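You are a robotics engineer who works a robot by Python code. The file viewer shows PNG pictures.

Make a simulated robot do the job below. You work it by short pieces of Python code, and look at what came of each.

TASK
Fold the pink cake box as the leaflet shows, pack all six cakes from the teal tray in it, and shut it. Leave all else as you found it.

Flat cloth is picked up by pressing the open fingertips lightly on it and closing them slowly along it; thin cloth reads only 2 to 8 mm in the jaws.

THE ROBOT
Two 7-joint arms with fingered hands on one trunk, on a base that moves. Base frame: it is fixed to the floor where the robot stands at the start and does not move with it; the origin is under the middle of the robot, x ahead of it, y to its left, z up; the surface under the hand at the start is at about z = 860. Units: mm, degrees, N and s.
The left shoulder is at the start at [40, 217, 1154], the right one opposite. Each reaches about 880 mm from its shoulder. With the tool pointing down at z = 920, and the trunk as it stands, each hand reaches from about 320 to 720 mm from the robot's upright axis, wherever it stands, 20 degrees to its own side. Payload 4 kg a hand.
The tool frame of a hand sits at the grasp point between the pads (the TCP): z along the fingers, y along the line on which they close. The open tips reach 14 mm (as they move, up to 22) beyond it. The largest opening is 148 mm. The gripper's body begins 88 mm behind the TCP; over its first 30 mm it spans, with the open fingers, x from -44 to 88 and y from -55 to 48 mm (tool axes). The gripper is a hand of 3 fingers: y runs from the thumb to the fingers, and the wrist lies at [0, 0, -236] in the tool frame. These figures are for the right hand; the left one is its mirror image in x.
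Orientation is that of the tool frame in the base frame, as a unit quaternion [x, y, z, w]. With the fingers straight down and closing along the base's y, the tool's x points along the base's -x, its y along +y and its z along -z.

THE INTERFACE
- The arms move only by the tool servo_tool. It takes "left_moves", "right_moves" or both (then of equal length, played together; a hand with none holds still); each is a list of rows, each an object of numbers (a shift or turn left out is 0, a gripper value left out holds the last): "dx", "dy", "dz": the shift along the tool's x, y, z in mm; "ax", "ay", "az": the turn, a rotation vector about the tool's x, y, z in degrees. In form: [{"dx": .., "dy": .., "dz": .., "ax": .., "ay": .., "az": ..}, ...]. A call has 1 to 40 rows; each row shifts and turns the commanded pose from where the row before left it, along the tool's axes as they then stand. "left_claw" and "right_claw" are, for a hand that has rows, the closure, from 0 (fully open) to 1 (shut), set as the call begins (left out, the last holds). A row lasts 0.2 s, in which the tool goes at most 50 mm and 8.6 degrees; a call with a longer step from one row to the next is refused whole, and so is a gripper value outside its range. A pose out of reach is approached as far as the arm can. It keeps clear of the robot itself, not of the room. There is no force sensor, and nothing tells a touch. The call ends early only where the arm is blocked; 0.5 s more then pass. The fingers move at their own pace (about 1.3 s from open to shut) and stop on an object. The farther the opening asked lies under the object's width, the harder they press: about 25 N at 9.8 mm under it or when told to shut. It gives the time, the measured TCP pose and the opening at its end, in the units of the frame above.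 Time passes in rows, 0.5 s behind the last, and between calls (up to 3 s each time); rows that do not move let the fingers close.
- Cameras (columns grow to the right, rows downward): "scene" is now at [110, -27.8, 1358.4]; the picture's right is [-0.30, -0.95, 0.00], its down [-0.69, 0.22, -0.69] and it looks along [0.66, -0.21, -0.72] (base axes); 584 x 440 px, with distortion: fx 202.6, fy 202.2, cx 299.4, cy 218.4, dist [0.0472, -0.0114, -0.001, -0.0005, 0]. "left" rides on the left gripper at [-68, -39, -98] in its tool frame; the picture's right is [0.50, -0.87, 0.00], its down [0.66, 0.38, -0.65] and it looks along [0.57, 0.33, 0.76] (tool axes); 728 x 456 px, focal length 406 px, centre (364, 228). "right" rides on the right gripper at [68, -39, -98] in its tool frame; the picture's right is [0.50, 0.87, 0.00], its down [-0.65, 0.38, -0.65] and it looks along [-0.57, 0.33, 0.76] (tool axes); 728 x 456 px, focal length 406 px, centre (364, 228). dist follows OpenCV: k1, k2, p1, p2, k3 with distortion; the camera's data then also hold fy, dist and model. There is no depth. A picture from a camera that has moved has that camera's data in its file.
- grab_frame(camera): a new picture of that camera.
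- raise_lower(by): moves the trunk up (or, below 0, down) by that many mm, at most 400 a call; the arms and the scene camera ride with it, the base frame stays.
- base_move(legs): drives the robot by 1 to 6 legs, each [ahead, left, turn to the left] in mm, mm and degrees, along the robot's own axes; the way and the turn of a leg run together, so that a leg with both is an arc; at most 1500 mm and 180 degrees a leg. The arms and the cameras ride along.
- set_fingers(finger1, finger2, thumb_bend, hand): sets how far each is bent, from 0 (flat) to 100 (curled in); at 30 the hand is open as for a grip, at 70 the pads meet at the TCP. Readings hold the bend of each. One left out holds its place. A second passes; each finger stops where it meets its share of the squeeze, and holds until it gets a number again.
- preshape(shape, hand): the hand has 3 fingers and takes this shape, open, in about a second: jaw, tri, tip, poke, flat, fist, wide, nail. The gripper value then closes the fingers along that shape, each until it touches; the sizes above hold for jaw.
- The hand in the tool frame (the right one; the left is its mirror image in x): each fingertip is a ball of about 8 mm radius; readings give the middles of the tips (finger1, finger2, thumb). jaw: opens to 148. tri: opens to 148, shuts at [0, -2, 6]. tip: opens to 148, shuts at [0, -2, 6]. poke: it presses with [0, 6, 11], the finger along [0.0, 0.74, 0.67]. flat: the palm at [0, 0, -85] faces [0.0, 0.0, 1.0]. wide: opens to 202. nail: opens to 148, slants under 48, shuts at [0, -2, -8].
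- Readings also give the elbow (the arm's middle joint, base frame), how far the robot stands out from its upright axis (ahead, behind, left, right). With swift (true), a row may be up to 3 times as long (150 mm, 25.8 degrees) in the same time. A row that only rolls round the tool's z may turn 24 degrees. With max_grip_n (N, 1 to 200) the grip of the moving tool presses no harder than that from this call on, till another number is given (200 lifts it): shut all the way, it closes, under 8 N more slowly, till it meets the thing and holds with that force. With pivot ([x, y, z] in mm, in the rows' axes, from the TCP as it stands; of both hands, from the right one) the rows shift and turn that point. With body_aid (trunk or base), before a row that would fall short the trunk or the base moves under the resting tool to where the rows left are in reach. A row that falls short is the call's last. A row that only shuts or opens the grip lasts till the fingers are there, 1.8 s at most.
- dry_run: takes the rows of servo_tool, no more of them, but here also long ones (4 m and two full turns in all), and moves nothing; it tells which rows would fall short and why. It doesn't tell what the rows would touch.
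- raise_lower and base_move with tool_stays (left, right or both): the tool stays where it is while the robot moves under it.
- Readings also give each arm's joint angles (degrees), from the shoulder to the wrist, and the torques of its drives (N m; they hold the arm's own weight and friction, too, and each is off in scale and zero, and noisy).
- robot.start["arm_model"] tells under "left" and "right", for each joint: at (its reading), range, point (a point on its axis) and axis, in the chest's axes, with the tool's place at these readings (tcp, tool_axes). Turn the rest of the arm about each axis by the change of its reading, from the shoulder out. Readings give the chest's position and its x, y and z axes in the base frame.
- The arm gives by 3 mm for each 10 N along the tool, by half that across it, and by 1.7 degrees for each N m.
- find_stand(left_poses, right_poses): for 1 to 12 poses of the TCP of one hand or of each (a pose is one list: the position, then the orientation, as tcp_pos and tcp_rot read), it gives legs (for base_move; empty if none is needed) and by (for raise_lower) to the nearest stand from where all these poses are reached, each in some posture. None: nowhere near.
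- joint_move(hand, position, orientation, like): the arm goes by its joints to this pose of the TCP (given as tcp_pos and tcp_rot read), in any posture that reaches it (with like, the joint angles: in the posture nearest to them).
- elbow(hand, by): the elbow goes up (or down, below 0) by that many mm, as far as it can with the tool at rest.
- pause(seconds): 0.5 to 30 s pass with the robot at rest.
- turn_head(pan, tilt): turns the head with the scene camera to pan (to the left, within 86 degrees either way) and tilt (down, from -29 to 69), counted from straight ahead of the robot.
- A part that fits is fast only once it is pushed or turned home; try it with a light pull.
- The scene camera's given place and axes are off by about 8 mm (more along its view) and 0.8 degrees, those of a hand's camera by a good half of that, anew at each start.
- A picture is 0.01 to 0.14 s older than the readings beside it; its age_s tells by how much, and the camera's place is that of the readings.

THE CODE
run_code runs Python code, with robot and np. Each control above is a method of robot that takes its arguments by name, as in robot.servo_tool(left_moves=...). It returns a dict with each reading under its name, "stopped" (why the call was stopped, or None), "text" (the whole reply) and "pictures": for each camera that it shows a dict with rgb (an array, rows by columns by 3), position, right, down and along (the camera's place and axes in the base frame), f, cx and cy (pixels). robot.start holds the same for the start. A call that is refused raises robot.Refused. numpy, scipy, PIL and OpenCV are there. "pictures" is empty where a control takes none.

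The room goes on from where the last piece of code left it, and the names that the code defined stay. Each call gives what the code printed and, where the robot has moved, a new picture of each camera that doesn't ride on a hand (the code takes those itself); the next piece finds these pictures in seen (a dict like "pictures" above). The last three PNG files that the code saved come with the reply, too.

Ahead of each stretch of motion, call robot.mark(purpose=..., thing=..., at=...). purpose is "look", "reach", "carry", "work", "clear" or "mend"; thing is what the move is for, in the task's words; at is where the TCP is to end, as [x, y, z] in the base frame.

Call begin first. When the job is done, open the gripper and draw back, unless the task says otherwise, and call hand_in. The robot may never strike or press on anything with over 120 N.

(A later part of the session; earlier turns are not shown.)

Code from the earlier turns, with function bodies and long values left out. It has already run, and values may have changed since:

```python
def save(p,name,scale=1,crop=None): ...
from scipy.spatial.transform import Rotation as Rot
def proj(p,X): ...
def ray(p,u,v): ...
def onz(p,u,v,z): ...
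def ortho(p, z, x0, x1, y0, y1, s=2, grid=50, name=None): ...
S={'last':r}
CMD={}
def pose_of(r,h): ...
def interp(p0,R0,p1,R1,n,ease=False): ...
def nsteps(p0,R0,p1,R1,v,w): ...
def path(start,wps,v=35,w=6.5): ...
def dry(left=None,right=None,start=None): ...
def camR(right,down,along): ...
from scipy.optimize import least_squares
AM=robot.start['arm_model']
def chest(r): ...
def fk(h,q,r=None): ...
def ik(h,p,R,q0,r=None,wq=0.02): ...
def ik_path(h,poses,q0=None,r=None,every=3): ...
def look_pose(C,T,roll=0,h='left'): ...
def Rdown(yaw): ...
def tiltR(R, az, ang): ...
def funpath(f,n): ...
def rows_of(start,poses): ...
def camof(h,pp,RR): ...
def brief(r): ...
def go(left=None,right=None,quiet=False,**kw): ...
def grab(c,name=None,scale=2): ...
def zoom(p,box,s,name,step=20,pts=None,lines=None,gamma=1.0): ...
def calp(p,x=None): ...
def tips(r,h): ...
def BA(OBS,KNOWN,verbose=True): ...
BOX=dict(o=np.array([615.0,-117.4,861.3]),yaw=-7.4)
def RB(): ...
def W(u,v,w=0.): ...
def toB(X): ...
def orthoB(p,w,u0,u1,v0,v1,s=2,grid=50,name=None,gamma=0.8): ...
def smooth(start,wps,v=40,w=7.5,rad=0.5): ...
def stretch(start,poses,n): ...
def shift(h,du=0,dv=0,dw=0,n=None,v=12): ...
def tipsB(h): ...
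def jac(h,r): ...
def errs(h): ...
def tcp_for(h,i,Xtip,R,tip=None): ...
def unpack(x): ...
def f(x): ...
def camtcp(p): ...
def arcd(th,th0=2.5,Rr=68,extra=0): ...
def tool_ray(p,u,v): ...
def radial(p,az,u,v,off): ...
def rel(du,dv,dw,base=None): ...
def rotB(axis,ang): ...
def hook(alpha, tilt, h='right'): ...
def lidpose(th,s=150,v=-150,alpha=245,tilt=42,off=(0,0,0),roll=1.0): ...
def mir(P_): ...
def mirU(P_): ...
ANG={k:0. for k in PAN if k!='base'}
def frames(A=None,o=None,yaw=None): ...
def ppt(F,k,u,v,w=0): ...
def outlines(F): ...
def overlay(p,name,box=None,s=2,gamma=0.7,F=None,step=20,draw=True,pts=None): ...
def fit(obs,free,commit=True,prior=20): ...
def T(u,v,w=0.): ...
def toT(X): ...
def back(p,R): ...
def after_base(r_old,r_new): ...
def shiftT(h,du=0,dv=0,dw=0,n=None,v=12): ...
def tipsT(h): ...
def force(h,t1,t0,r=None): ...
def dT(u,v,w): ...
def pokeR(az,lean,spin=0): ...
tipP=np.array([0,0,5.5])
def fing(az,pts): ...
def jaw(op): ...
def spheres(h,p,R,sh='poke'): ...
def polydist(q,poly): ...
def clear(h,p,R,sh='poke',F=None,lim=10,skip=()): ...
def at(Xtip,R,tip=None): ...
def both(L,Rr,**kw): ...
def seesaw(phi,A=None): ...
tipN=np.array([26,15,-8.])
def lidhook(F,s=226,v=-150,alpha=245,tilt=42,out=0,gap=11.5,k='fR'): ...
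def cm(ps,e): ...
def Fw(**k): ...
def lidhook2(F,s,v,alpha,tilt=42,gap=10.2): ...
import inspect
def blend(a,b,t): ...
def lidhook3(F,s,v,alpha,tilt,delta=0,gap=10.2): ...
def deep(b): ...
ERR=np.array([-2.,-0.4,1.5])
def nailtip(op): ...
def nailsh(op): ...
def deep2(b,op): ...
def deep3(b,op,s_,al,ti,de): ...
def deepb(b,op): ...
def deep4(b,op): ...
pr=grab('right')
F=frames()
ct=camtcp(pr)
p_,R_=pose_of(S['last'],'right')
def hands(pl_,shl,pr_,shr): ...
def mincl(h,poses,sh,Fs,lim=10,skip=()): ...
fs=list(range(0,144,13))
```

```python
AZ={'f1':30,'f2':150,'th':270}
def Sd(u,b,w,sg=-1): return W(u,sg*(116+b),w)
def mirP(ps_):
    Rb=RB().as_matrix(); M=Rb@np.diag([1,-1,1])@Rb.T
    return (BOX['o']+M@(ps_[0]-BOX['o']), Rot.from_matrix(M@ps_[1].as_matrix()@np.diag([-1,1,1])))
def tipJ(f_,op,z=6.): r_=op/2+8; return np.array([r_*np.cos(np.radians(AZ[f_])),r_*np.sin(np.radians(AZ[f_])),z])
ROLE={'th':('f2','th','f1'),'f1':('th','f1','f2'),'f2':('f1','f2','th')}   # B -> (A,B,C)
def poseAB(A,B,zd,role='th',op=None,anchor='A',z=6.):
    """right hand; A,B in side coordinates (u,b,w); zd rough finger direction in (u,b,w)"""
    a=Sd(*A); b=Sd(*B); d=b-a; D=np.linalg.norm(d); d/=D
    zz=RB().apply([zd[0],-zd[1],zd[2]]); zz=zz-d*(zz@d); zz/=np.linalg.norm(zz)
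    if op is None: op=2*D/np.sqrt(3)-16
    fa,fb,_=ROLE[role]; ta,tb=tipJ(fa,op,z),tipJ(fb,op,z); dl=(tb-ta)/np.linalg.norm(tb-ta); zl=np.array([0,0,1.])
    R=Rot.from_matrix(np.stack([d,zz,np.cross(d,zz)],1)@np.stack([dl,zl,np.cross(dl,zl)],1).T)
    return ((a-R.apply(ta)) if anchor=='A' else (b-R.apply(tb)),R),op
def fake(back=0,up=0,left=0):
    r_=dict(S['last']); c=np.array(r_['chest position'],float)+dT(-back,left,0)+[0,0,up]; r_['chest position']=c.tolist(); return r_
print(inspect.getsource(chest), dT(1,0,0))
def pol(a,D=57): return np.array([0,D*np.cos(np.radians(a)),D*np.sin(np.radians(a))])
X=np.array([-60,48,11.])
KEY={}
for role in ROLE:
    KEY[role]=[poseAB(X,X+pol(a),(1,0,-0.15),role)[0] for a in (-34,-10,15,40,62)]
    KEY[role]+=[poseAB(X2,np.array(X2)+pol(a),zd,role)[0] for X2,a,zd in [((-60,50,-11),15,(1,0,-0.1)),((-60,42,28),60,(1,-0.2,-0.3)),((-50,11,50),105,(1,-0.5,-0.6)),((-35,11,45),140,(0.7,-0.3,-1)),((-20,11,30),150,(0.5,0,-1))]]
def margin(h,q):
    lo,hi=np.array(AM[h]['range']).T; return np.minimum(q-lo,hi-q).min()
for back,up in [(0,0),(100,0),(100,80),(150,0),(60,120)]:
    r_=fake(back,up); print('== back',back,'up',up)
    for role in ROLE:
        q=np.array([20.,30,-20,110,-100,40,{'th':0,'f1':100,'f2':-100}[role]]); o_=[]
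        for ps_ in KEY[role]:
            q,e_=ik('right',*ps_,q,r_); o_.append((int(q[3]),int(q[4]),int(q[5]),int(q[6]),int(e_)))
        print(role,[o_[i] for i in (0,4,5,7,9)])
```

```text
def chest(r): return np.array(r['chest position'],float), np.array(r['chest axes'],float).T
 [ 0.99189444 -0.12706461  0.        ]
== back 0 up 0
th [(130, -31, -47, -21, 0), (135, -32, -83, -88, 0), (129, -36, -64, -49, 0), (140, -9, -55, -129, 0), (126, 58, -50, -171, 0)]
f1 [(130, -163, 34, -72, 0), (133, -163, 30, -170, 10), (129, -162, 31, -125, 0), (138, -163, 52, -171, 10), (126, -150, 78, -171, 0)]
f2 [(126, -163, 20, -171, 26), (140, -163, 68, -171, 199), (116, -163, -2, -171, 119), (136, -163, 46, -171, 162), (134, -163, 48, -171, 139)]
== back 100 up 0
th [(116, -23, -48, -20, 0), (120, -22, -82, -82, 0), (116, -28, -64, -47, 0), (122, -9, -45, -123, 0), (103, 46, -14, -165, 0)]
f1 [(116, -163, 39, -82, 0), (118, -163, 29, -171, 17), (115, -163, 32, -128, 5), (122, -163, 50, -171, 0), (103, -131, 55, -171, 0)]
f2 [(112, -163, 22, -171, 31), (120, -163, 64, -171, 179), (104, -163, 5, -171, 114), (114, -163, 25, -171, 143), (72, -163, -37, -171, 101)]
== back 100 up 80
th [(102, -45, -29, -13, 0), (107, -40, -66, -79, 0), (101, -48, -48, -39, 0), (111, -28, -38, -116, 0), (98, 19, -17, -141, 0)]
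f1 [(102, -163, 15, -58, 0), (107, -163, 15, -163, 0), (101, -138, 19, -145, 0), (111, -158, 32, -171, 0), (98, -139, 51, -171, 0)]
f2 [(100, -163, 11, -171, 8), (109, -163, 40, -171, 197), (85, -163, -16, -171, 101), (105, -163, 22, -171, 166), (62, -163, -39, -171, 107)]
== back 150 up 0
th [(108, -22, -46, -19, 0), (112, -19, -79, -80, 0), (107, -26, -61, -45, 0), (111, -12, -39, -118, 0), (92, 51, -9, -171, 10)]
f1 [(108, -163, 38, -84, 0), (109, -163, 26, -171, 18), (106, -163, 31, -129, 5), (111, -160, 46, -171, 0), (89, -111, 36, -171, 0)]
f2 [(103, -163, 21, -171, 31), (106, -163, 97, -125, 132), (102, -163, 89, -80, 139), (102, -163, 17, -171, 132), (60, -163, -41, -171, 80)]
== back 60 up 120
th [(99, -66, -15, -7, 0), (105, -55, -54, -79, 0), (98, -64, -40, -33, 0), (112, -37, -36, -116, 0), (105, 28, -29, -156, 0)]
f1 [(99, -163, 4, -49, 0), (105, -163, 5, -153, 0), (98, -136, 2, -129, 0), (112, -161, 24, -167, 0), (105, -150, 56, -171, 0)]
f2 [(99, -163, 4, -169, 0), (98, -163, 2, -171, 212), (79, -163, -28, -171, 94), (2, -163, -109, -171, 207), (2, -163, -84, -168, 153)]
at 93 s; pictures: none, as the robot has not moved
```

```python
def ikm(h,p,R,q0,r=None,wq=0.01):
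    lo,hi=np.array(AM[h]['range']).T; q0=np.clip(np.array(q0,float),lo+1,hi-1)
    def f(q):
        pp,RR,_=fk(h,q,r); m=np.minimum(q-lo,hi-q)
        return np.r_[pp-p,np.degrees((RR*R.inv()).as_rotvec())*4,wq*(q-q0),0.03*np.maximum(25-m,0)]
    s_=least_squares(f,q0,bounds=(lo,hi)); return s_.x,np.linalg.norm(s_.fun[:6])
def zdir(pitch,yaw): # (u,b,w); yaw>0: pointing inward
    return (np.cos(np.radians(pitch))*np.cos(np.radians(yaw)),-np.cos(np.radians(pitch))*np.sin(np.radians(yaw)),-np.sin(np.radians(pitch)))
def keys23(role):
    K=[]
    for A_,d_,zd in [((-62,48,-13),(25,48,22),zdir(28,15)),((-60,42,28),(18,20,48),zdir(28,30)),((-50,11,50),(20,-25,45),zdir(40,40)),((-35,11,45),(20,-45,25),zdir(60,30)),((-20,11,30),(12,-26,5),zdir(62,5))]:
        K.append(poseAB(A_,np.array(A_)+d_,zd,role,z=-8)[0])
    return K
for back,up in [(0,0),(0,100),(100,0),(100,-100),(160,-100),(160,0)]:
    r_=fake(back,up); print('== back',back,'up',up)
    for role in ('th','f1'):
        q=np.array([20.,30,-20,110,-140,50,{'th':100,'f1':-20}[role]]); o_=[]
        for ps_ in keys23(role):
            q,e_=ikm('right',*ps_,q,r_); o_.append((int(q[3]),int(q[4]),int(q[5]),int(q[6]),int(e_)))
        print(role,o_)
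    R=hook(225,45); q=np.array([30.,50,-40,125,-120,40,-20]); o_=[]
    for f_ in (0,75,140):
        q,e_=ikm('right',*at(ppt(Fw(F=f_),'F',-130,-60,-10.2),R,tipN),q,r_); o_.append((int(q[3]),int(q[4]),int(q[5]),int(q[6]),int(e_)))
    print('front',o_)
```

```text
== back 0 up 0
th [(132, -163, 73, -12, 42), (137, -163, 77, -60, 6), (134, -163, 91, -44, 0), (123, -153, 99, -42, 0), (117, -149, 98, -28, 0)]
f1 [(132, -163, 73, -132, 42), (137, -163, 71, -171, 6), (134, -161, 83, -154, 0), (123, -148, 90, -153, 0), (117, -147, 93, -145, 0)]
front [(137, -163, 77, 93, 24), (139, -163, 79, 102, 0), (127, -155, 67, 98, 0)]
== back 0 up 100
th [(119, -163, 65, -32, 13), (122, -150, 47, -55, 0), (125, -163, 69, -43, 1), (118, -161, 86, -37, 0), (112, -156, 85, -17, 0)]
f1 [(119, -163, 65, -152, 13), (122, -156, 38, -157, 0), (125, -163, 69, -162, 1), (118, -158, 81, -152, 0), (112, -154, 83, -134, 0)]
front [(124, -163, 68, 63, 36), (128, -163, 71, 85, 21), (119, -163, 65, 86, 4)]
== back 100 up 0
th [(114, -163, 63, 17, 43), (119, -163, 65, -50, 10), (112, -155, 80, -49, 0), (99, -147, 90, -54, 0), (93, -145, 92, -45, 0)]
f1 [(114, -163, 63, -102, 43), (119, -163, 65, -169, 10), (112, -150, 70, -157, 0), (99, -134, 74, -161, 0), (93, -131, 76, -153, 0)]
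front [(121, -163, 81, 71, 0), (118, -151, 76, 77, 0), (104, -142, 66, 73, 0)]
== back 100 up -100
th [(124, -163, 68, 68, 39), (126, -163, 69, -19, 30), (114, -147, 85, -40, 0), (98, -141, 100, -58, 0), (93, -142, 103, -55, 0)]
f1 [(124, -163, 68, -51, 39), (126, -163, 69, -139, 30), (114, -144, 79, -154, 0), (98, -123, 79, -165, 0), (93, -117, 77, -159, 0)]
front [(125, -155, 91, 72, 0), (118, -143, 87, 72, 0), (105, -139, 81, 64, 0)]
== back 160 up -100
th [(112, -163, 61, 75, 28), (114, -163, 62, -13, 24), (100, -143, 80, -47, 0), (81, -140, 96, -67, 0), (76, -141, 99, -65, 0)]
f1 [(112, -163, 61, -44, 28), (114, -163, 62, -133, 24), (100, -136, 69, -158, 0), (81, -107, 66, -171, 0), (76, -104, 68, -169, 0)]
front [(112, -150, 85, 64, 0), (104, -141, 85, 62, 0), (89, -136, 80, 52, 0)]
== back 160 up 0
th [(103, -163, 56, 34, 36), (108, -163, 59, -43, 7), (98, -149, 74, -54, 0), (82, -143, 86, -63, 0), (76, -143, 88, -56, 0)]
f1 [(103, -163, 56, -85, 36), (108, -163, 59, -163, 7), (98, -142, 61, -160, 0), (82, -120, 63, -167, 0), (76, -114, 63, -161, 0)]
front [(108, -157, 76, 62, 0), (104, -146, 73, 66, 0), (88, -138, 67, 56, 0)]
at 93 s; pictures: none, as the robot has not moved
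```

```python
ANG.update(B=82.6,lid=18.4,fR=0,eBL=0)
p0,R0=CMD['right']; F0=frames()
def rel_lid(B,lid,dv):
    F1=Fw(B=B,lid=lid); G=F1['lid'][0]@F0['lid'][0].T
    p=G@(p0-F0['lid'][1])+F1['lid'][1]+RB().apply([0,dv,0]); return (p,Rot.from_matrix(G)*R0)
HK=hook(255,45)
hookI=lambda phi,d=0,gap=10.2: at(ppt(Fw(sR=phi),'iR',-57,-245-d,-gap),HK,tipN)
w1=rel_lid(72,16.5,0); w2=rel_lid(64,15,-8); w3=rel_lid(62,15,-48)
Rmid=w3[1]*Rot.from_rotvec((w3[1].inv()*HK).as_rotvec()*0.55)
wps=[w1+(28,),w2+(25,),w3+(30,),at(W(20,-265,85),Rmid,tipN),cm(hookI(0,38,-2),ERR),cm(hookI(0,30,15),ERR)+(18,),cm(hookI(0,0,14.5),ERR)+(18,)]
Rr=smooth(CMD['right'],wps,v=40,w=7.5)
print(len(Rr)); Fr=Fw(B=62,lid=15)
for i,ps_ in enumerate(Rr): print(i,toB(ps_[0]+ps_[1].apply(tipN)).round(0),clear('right',ps_[0]+ERR,ps_[1],'nail46',F=Fr,lim=8) if i>2 else '')
dry(right=Rr); ik_path('right',Rr)
```

```text
20
0 [  92. -145.  166.] 
1 [ 112. -145.  164.] 
2 [ 131. -149.  158.] 
3 [ 143. -166.  154.] {'fR:f10': 1.0}
4 [ 143. -191.  151.] {}
5 [ 127. -205.  141.] {}
6 [ 108. -216.  129.] {}
7 [  88. -227.  119.] {}
8 [  68. -239.  108.] {}
9 [  48. -250.   98.] {}
10 [  28. -261.   89.] {}
11 [  11. -267.   75.] {}
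12 [  -3. -271.   58.] {}
13 [ -17. -274.   42.] {}
14 [ -31. -277.   26.] {}
15 [ -45. -280.   11.] {}
16 [ -55. -280.   -4.] {}
17 [ -55. -270.  -15.] {}
18 [ -55. -253.  -16.] {'iR:f10': 4.4}
19 [ -55. -244.  -16.] {'iR:f10': 4.3}
every row is in reach
right fingertips at the last pose, as now bent (base frame): [[322.0, -343.0, 851.0], [315.0, -311.0, 877.0], [352.0, -329.0, 877.0]]
0 [  50.   37.  -31.   75.  -74.   84. -125.] 0.0 [ 130. -503.  978.]
3 [  62.   33.  -39.   50.  -76.   99. -123.] 0.0 [ 179. -480. 1023.]
6 [ 53.  43. -36.  67. -75.  89. -98.] 0.0 [ 119. -530. 1005.]
9 [ 44.  55. -34.  88. -77.  75. -66.] 0.0 [  45. -574. 1008.]
12 [ 39.  64. -37. 100. -83.  68. -37.] 0.0 [   3. -598. 1029.]
15 [ 39.  66. -43. 106. -93.  69. -11.] 0.0 [  -9. -604. 1038.]
18 [  39.   63.  -46.  109. -100.   68.   -1.] 0.0 [   4. -594. 1021.]
19 [  39.   62.  -46.  110. -102.   68.    1.] 0.0 [   8. -592. 1018.]
at 93 s; pictures: scene
```

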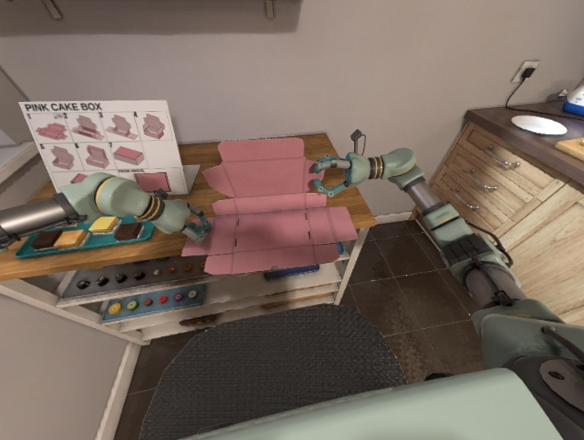

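```python
robot.mark(purpose='clear',thing='lid of the pink cake box',at=Rr[4][0].round().tolist())
r=go(right=Rr[:5],right_claw=0.7,quiet=True)
robot.mark(purpose='reach',thing='right inner wall of the pink cake box',at=Rr[-1][0].round().tolist())
r=go(right=Rr[5:])
ps=grab('scene'); pl=grab('left'); pr=grab('right')
ANG.update(B=62,lid=15)
overlay(ps,'a.png',(150,80,450,300),5.5); overlay(pl,'b.png',s=2); overlay(pr,'c.png',s=2)
```

```text
left [477.1  80.9 876.6] err [-1.3 -1.8 13.5] [-0.7 -1.2 -0.2] w 0.0 bend [78.0, 78.0, 90.0] q [88, 52, -100, 100, -101, 56, -8]
right [ 332.3 -323.2  862.1] err [-1.5  0.7  0.7] [-0.   0.  -0.6] w 46.2 bend [62.0, 62.0, 51.0] q [39, 63, -46, 111, -103, 67, 3]
pic scene 89
pic left 90
pic right 91
at 98 s; pictures: scene, a.png, b.png, c.png
```

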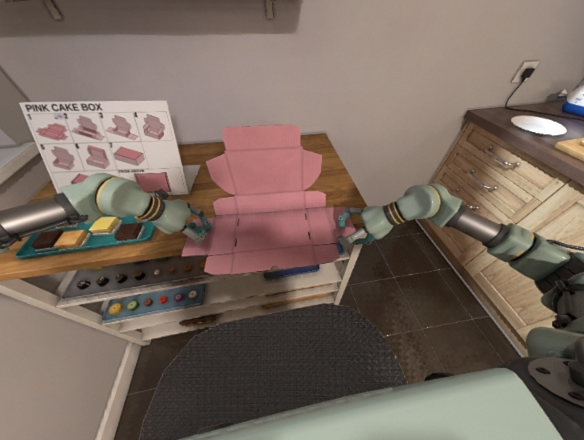

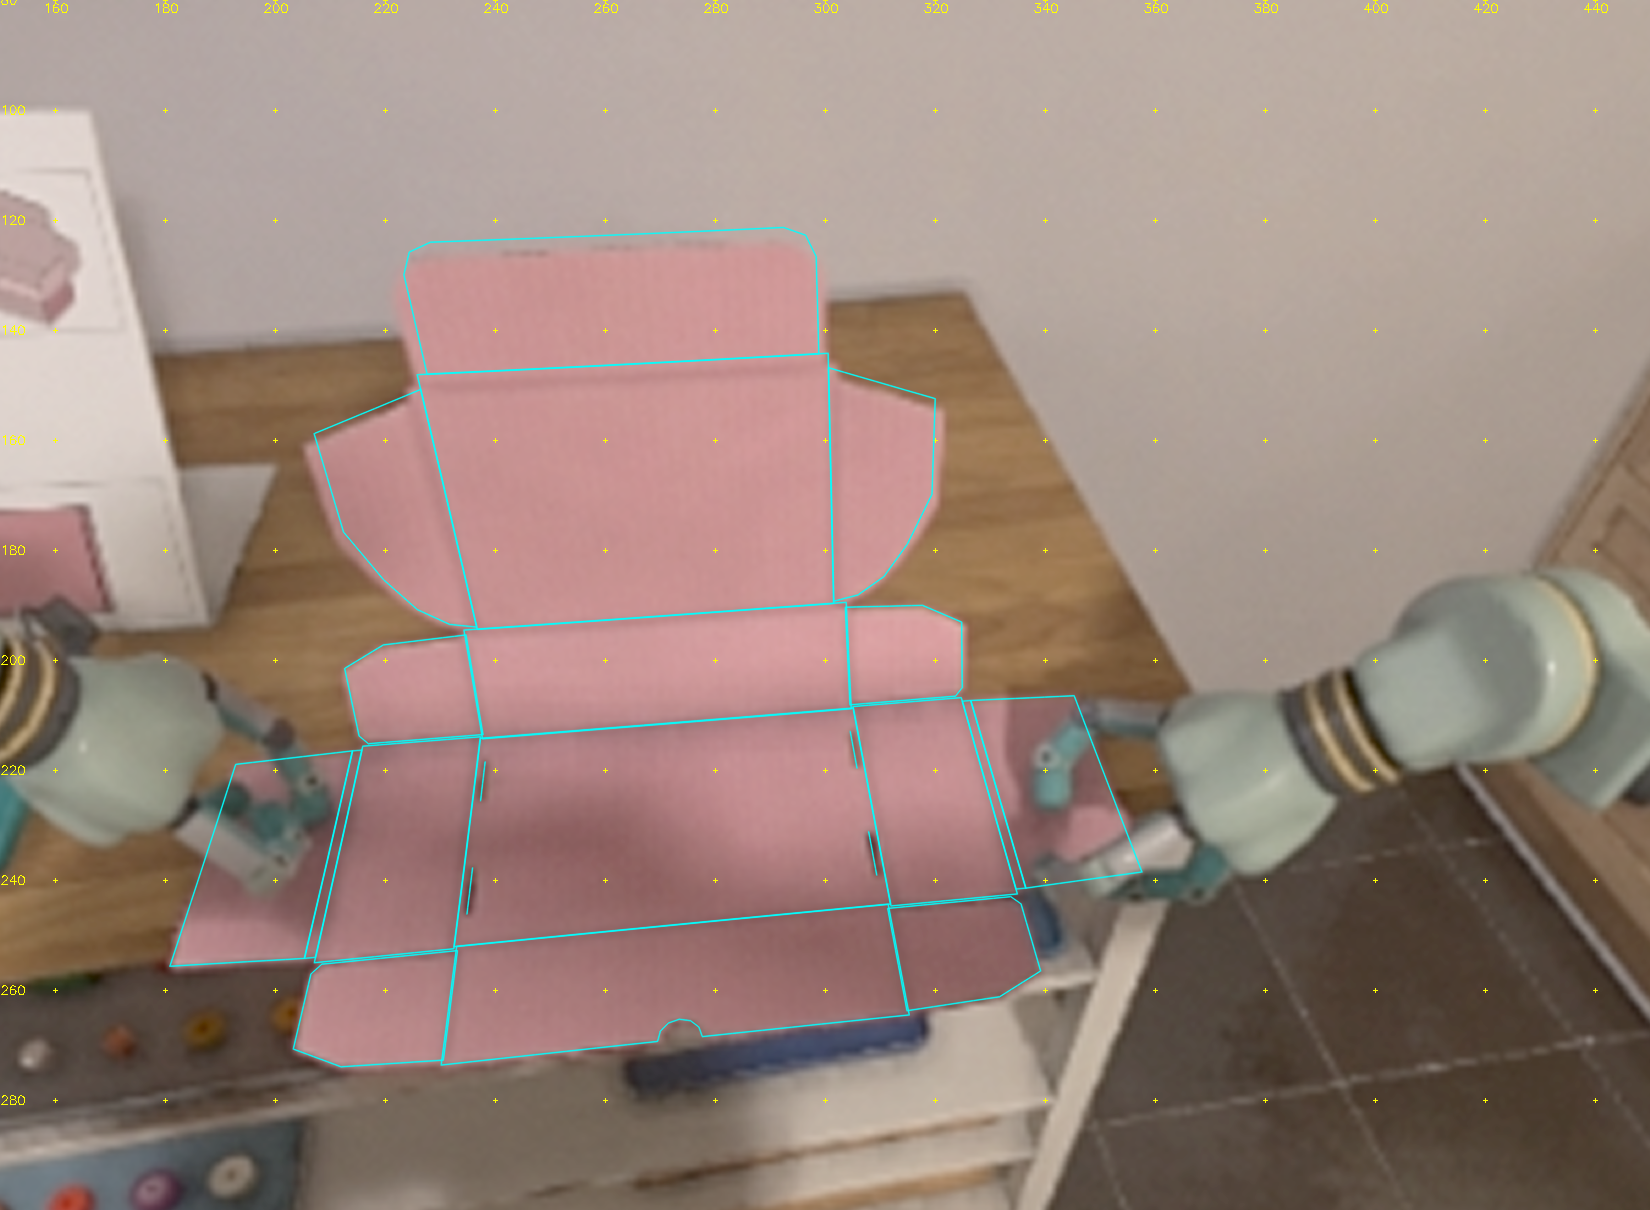

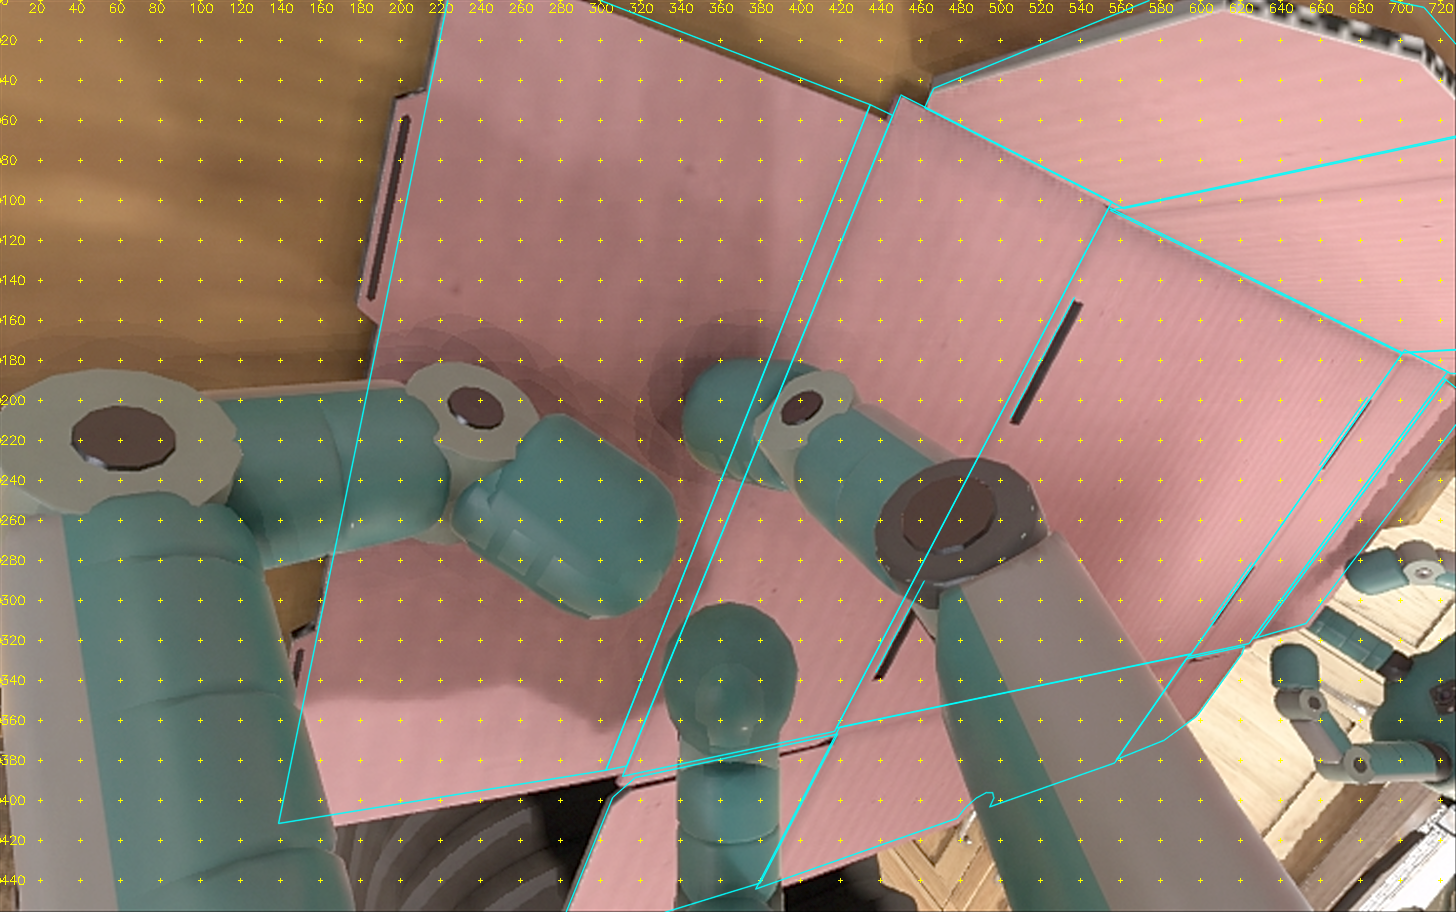

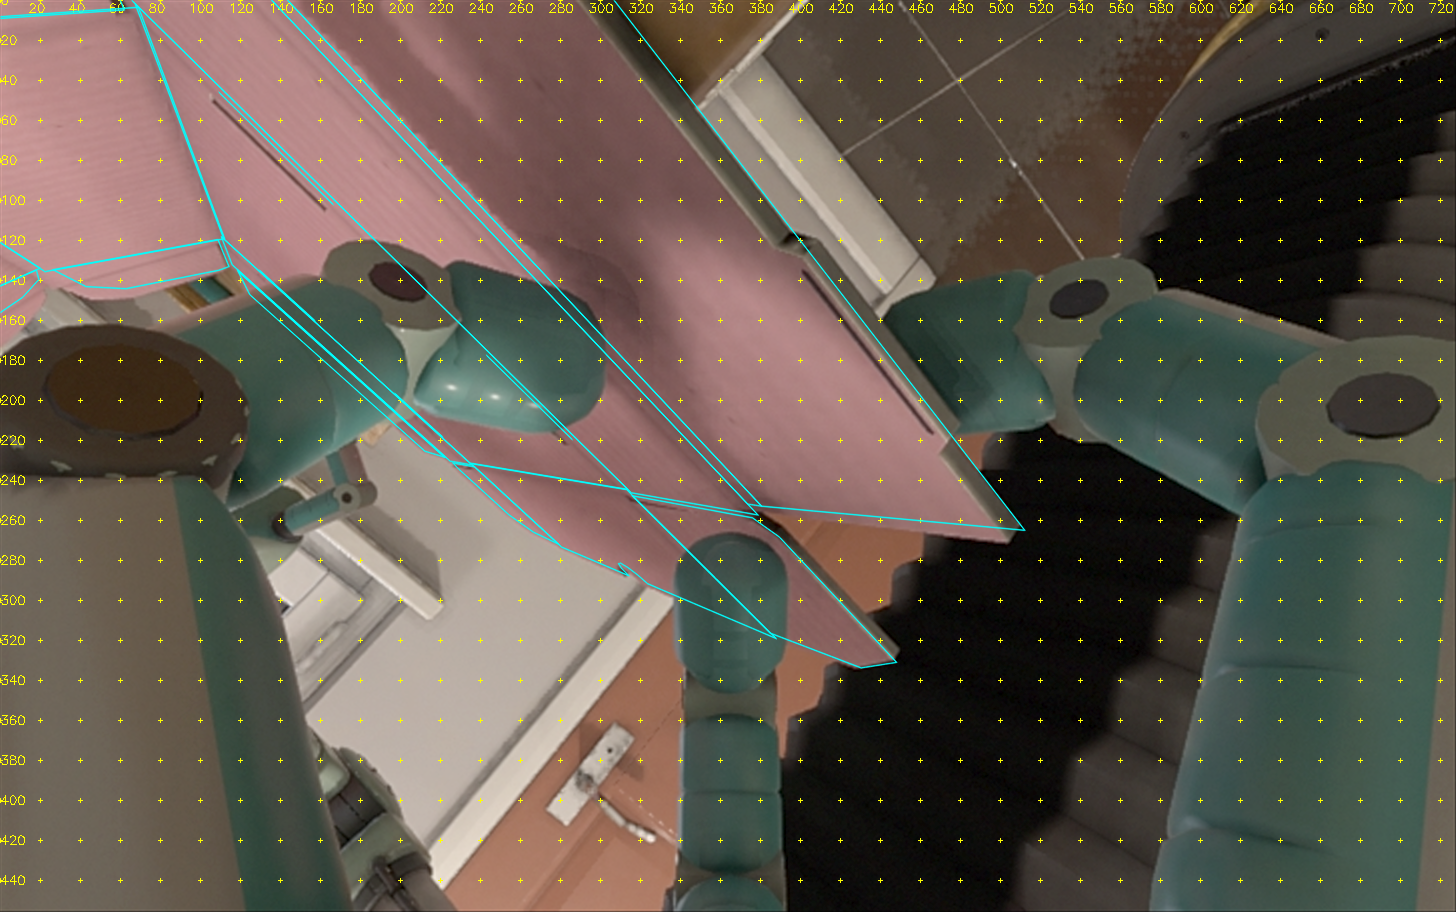

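```python
A,o,yaw=fit({90:{'LBEa':(608,6),'LBEb':(708,31),'LOb':(450,47),('base',56,111.4):(539,150),('base',24.5,111.4):(507,211)},
 91:{'RIf':(503,271),'sRBb':(106,49),'sRBf':(163,105),'ROf':(381,262)},
 89:{'Lfa':(205.3,161),'Rfa':(321.5,154.3),'lidFL':(225.5,149.5),'lidFR':(301.5,146),'LIf':(181,256.2),'FWl':(231,274.5),'FWr':(316,264.5),'RBEa':(325.3,193.5),'RIb':(345,206)}},['B','lid','x','y','yaw'],commit=True)
for az,le,sp,X in [(-75,42,0,(5,-133)),(-60,42,0,(5,-133)),(-60,42,-20,(5,-133)),(-50,42,-25,(5,-133)),(-60,45,-30,(5,-133)),(-65,45,15,(5,-133))]:
    ps_=at(W(*X,7),pokeR(az,le,sp)); q,e_=ikm('left',*ps_,S['last']['left_joint angles'])
    print(az,le,sp,q.round(),round(e_),mincl('left',[ps_],'poke',[Fw(sR=f_) for f_ in (0,100,110,120,125)],lim=20,skip=('base','oR')),min(hands(ps_,'poke',hookI(f_),'nail46') for f_ in range(0,126,15)))
```

```text
res [1.5, 0.3, -0.1, -0.1, -0.1, 0.4, -1.1, -0.3, -1.1, -0.6, 4.2, -1.1, 2.0, -0.5, 2.0, -0.5, -0.4, -1.2, 0.0, -0.5, -0.3, -0.3, -0.4, 0.7, -0.7, 0.2, -0.4, -0.6, -1.1, -0.8, -0.9, 0.3, -0.2, 0.2, 0.3, 0.7]
[ 421.  -118.   861.8] -10.84 {'F': 0.3, 'B': np.float64(67.7), 'lid': np.float64(14.4)}
-75 42 0 [  82.   14.  -98.   91. -113.   45.   -7.] 0 {'F:f21': 18.2, 'F:f22': 18.2, 'table:th0': 0.6, 'table:f10': 11.5, 'table:f11': 11.5, 'table:f12': 18.7, 'table:f20': 18.9, 'iR:th1': 8.6, 'iR:th2': 10.4, 'iR:th0': 16.5} (16.1, 'th2', 'th0')
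-60 42 0 [  79.   14.  -95.   99. -140.   56.   21.] 0 {'F:f21': 16.5, 'F:f22': 17.0, 'eFR:f21': 17.2, 'eFR:f22': 17.2, 'table:th0': 0.6, 'table:f10': 11.5, 'table:f11': 11.5, 'table:f12': 18.7, 'iR:th1': 7.8, 'iR:th2': 9.5, 'iR:th0': 16.5} (11.9, 'th2', 'th0')
-60 42 -20 [  81.   13.  -98.   99. -139.   53.    5.] 0 {'F:f21': 6.3, 'F:f22': 6.3, 'eFR:f21': 16.1, 'eFR:f22': 16.1, 'table:th0': 0.6, 'table:f20': 16.1, 'table:f21': 18.5, 'iR:th0': 14.9, 'iR:th1': 4.2, 'iR:th2': 4.6} (3.3, 'th2', 'th0')
-50 42 -25 [  85.   11. -103.  102. -150.   58.   19.] 0 {'F:f21': 3.2, 'F:f22': 3.2, 'eFR:f21': 7.4, 'eFR:f22': 7.4, 'table:th0': 0.6, 'table:f20': 17.3, 'iR:th1': 0.8, 'iR:th2': 0.8, 'iR:th0': 14.0} (-2.5, 'th2', 'th0')
-60 45 -30 [  81.   14.  -99.  100. -142.   49.   -1.] 0 {'F:f21': 2.2, 'F:f22': 2.2, 'table:th0': 0.6, 'table:f20': 11.4, 'table:f21': 13.2, 'iR:th1': 5.3, 'iR:th2': 5.3, 'iR:th0': 15.7} (5.2, 'th2', 'th0')
-65 45 15 [  74.   16.  -90.   98. -137.   53.   26.] 0 {'table:th0': 0.6, 'table:f10': 3.8, 'table:f11': 3.8, 'table:f12': 5.9, 'iR:th0': 19.6, 'iR:th1': 14.3, 'iR:th2': 16.6} (23.5, 'th2', 'th0')
at 98 s; pictures: none, as the robot has not moved
```

```python
RL=pokeR(-72,44,8)
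p0,R0=CMD['left']; X0=p0+R0.apply(tipP)
Rm=R0*Rot.from_rotvec((R0.inv()*RL).as_rotvec()*0.6)
L=smooth(CMD['left'],[at(X0+[0,0,30],R0)+(28,),at(W(5,60,32),Rm)+(46,),at(W(5,-115,28),RL)+(46,),at(W(5,-134,18),RL)+(30,)],v=42,w=7.5)
L+=[at(W(5,-134,w_),RL) for w_ in (8,1,-3)]
print(len(L),mincl('left',L[1:-3],'poke',frames(),lim=15))
dry(left=L)
```

```text
13 {'oR:th0': 9.9, 'table:th0': 11.6}
every row is in reach
left fingertips at the last pose, as now bent (base frame): [[408.0, -215.0, 881.0], [376.0, -224.0, 883.0], [399.0, -252.0, 861.0]]
at 98 s; pictures: scene
```

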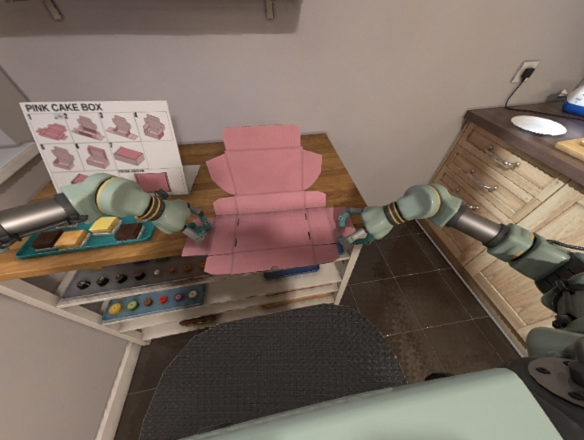

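```python
robot.mark(purpose='reach',thing='right outer wall of the pink cake box (hold it down)',at=L[-1][0].round().tolist())
r=go(left=L)
print(tipsB('left'), r['left_joint torques'], tipsB('right'))
ps=grab('scene'); pl=grab('left'); pr=grab('right')
overlay(ps,'a.png',(150,80,450,300),5.5); overlay(pl,'b.png',s=2); overlay(pr,'c.png',s=2)
```

```text
left [ 397.7 -248.4  875.9] err [-2.3 -1.6 13.1] [-0.7 -0.6 -0.1] w 0.0 bend [78.0, 78.0, 88.0] q [81, 16, -98, 96, -123, 44, 13]
right [ 332.5 -322.   861.4] err [-1.3  1.9  0. ] [-0.   0.2 -0.3] w 46.2 bend [62.0, 62.0, 51.0] q [39, 63, -45, 112, -103, 67, 3]
[[   4.8  -99.    28.9]
 [ -24.8 -112.7   31.1]
 [   3.8 -137.1   10.2]] [8.62, -0.49, 1.51, 0.34, -0.05, 0.89, 0.02] [[ -55.7 -242.9  -16.2]
 [ -72.  -205.2   16.3]
 [ -22.  -219.2   15.9]]
pic scene 92
pic left 93
pic right 94
at 101 s; pictures: scene, a.png, b.png, c.png
```

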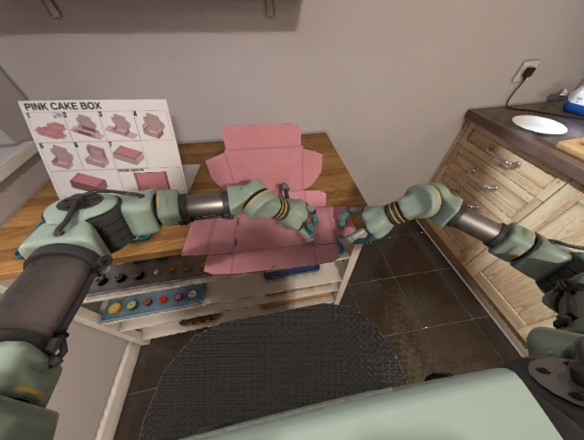

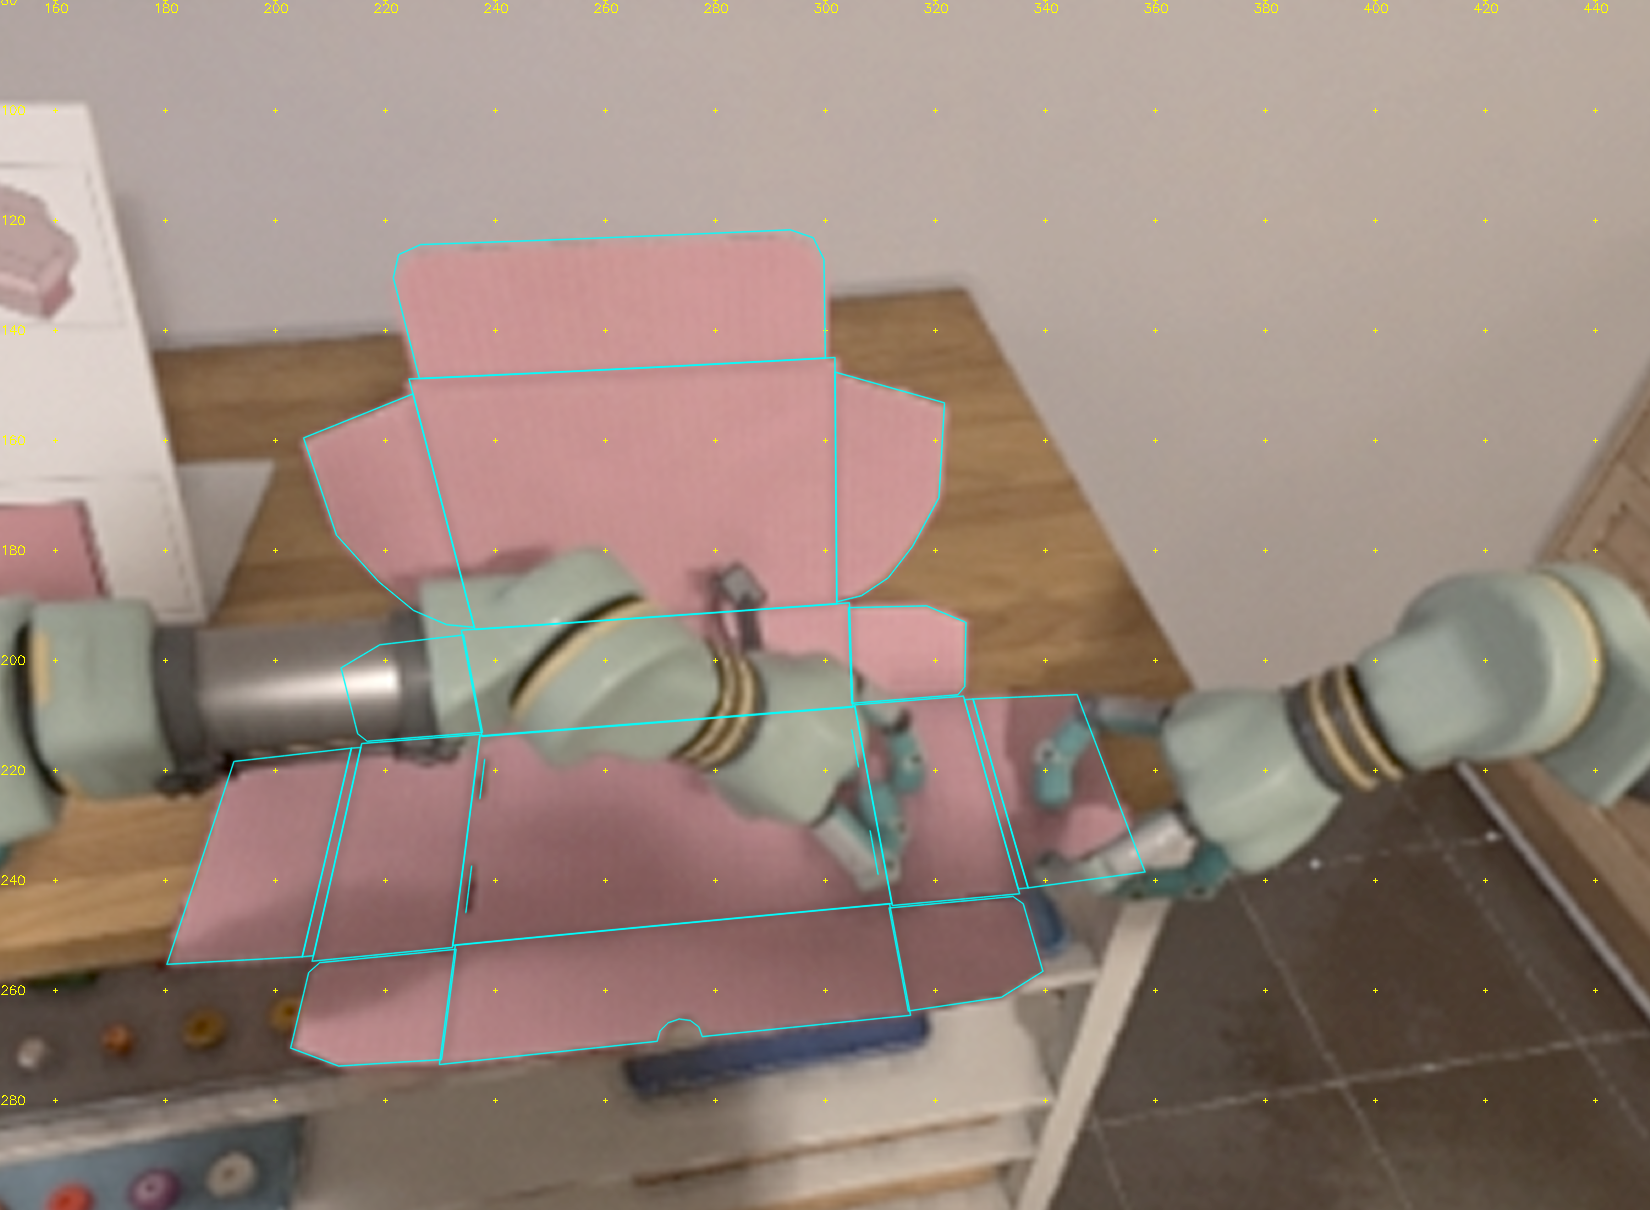

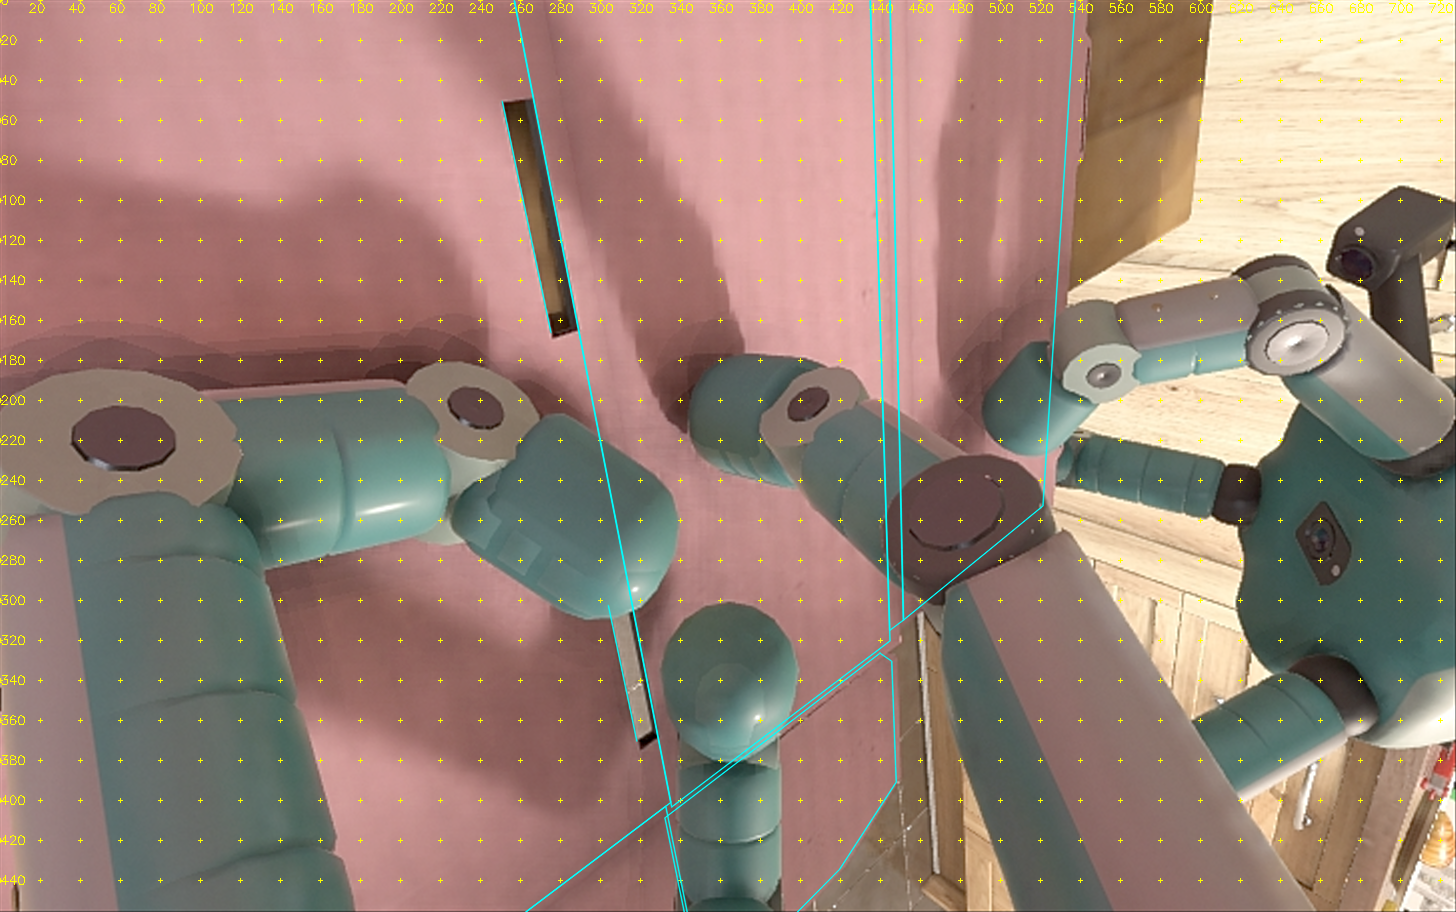

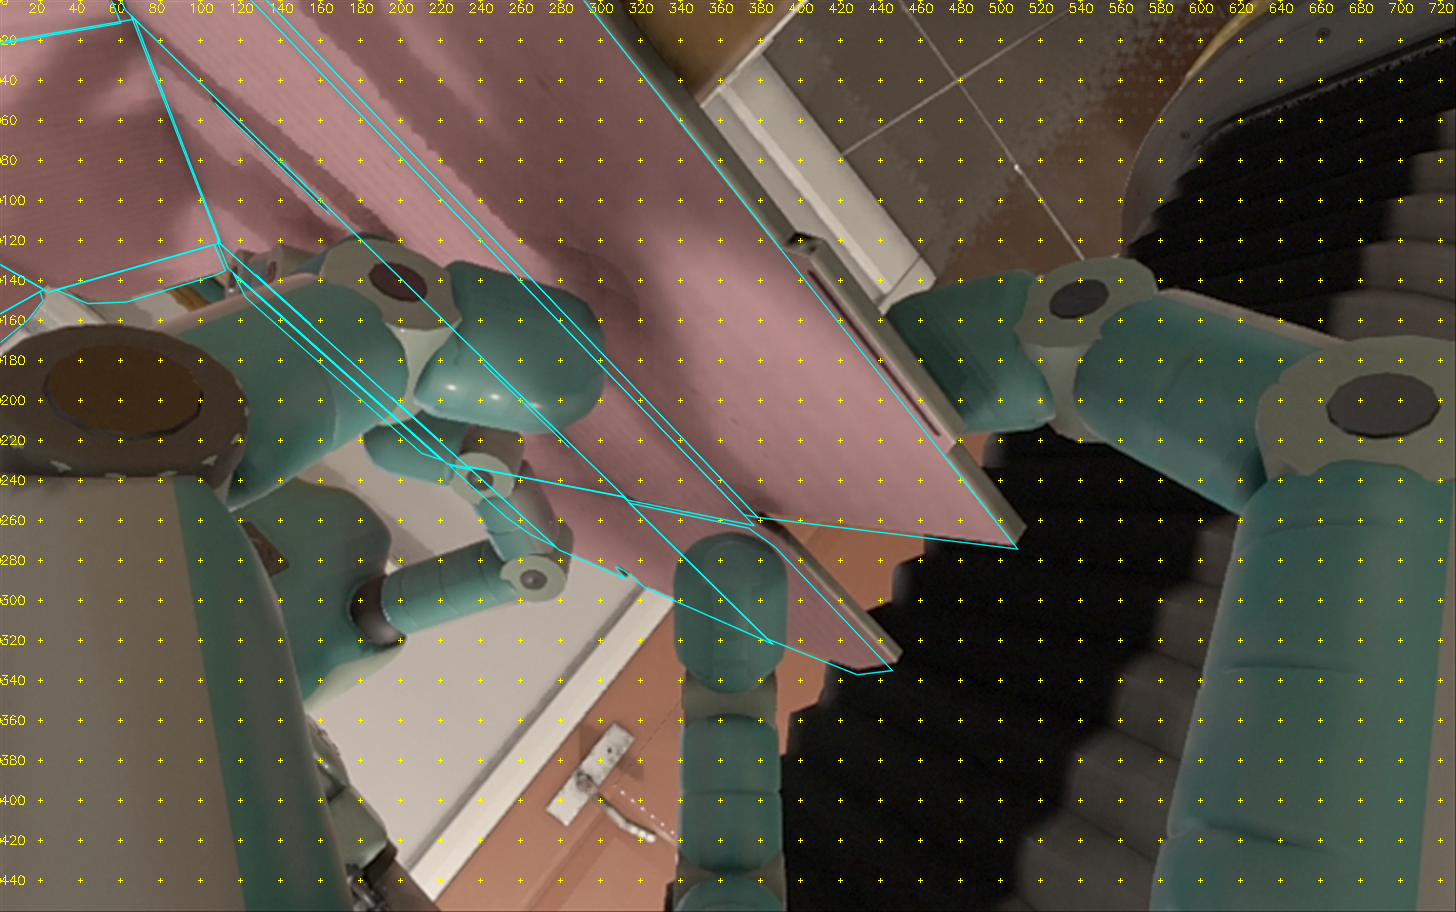

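```python
phis=[2,10,22,36,52,68,84,99,112,122,128]
Rr=[cm(hookI(f_,-2),ERR) for f_ in phis]
pl_=pose_of(S['last'],'left')
print(mincl('right',[hookI(f_,-2) for f_ in phis],'nail46',[Fw(sR=f_) for f_ in phis],lim=8), min(hands(pl_,'poke',hookI(f_,-2),'nail46') for f_ in phis), clear('left',*pl_,'poke',F=Fw(sR=128),lim=10))
robot.mark(purpose='work',thing='right inner wall of the pink cake box (break its crease)',at=Rr[-1][0].round().tolist())
r=go(right=Rr)
ps=grab('scene'); pl=grab('left'); pr=grab('right'); F=Fw(sR=128)
overlay(ps,'a.png',(230,150,430,290),8,F=F); overlay(pl,'b.png',s=2,F=F); overlay(pr,'c.png',s=2,F=F)
```

```text
{'iR:f10': -0.0} (9.6, 'th2', 'th0') {'base:f10': 8.2, 'base:f11': 8.2, 'oR:th0': 2.1, 'iR:th1': 4.9, 'table:th0': 3.8, 'table:f10': 9.9, 'table:f11': 9.9}
left [ 397.9 -248.7  876.1] err [-2.1 -1.9 13.3] [-0.7 -0.6  0.1] w 0.0 bend [78.0, 78.0, 89.0] q [81, 16, -97, 96, -123, 43, 13]
right [ 347.9 -237.4  929.4] err [-0.9  1.1  3. ] [-0.1  0.  -0.4] w 41.9 bend [64.0, 62.0, 51.0] q [51, 54, -48, 120, -115, 76, 22]
pic scene 95
pic left 96
pic right 97
at 104 s; pictures: scene, a.png, b.png, c.png
```

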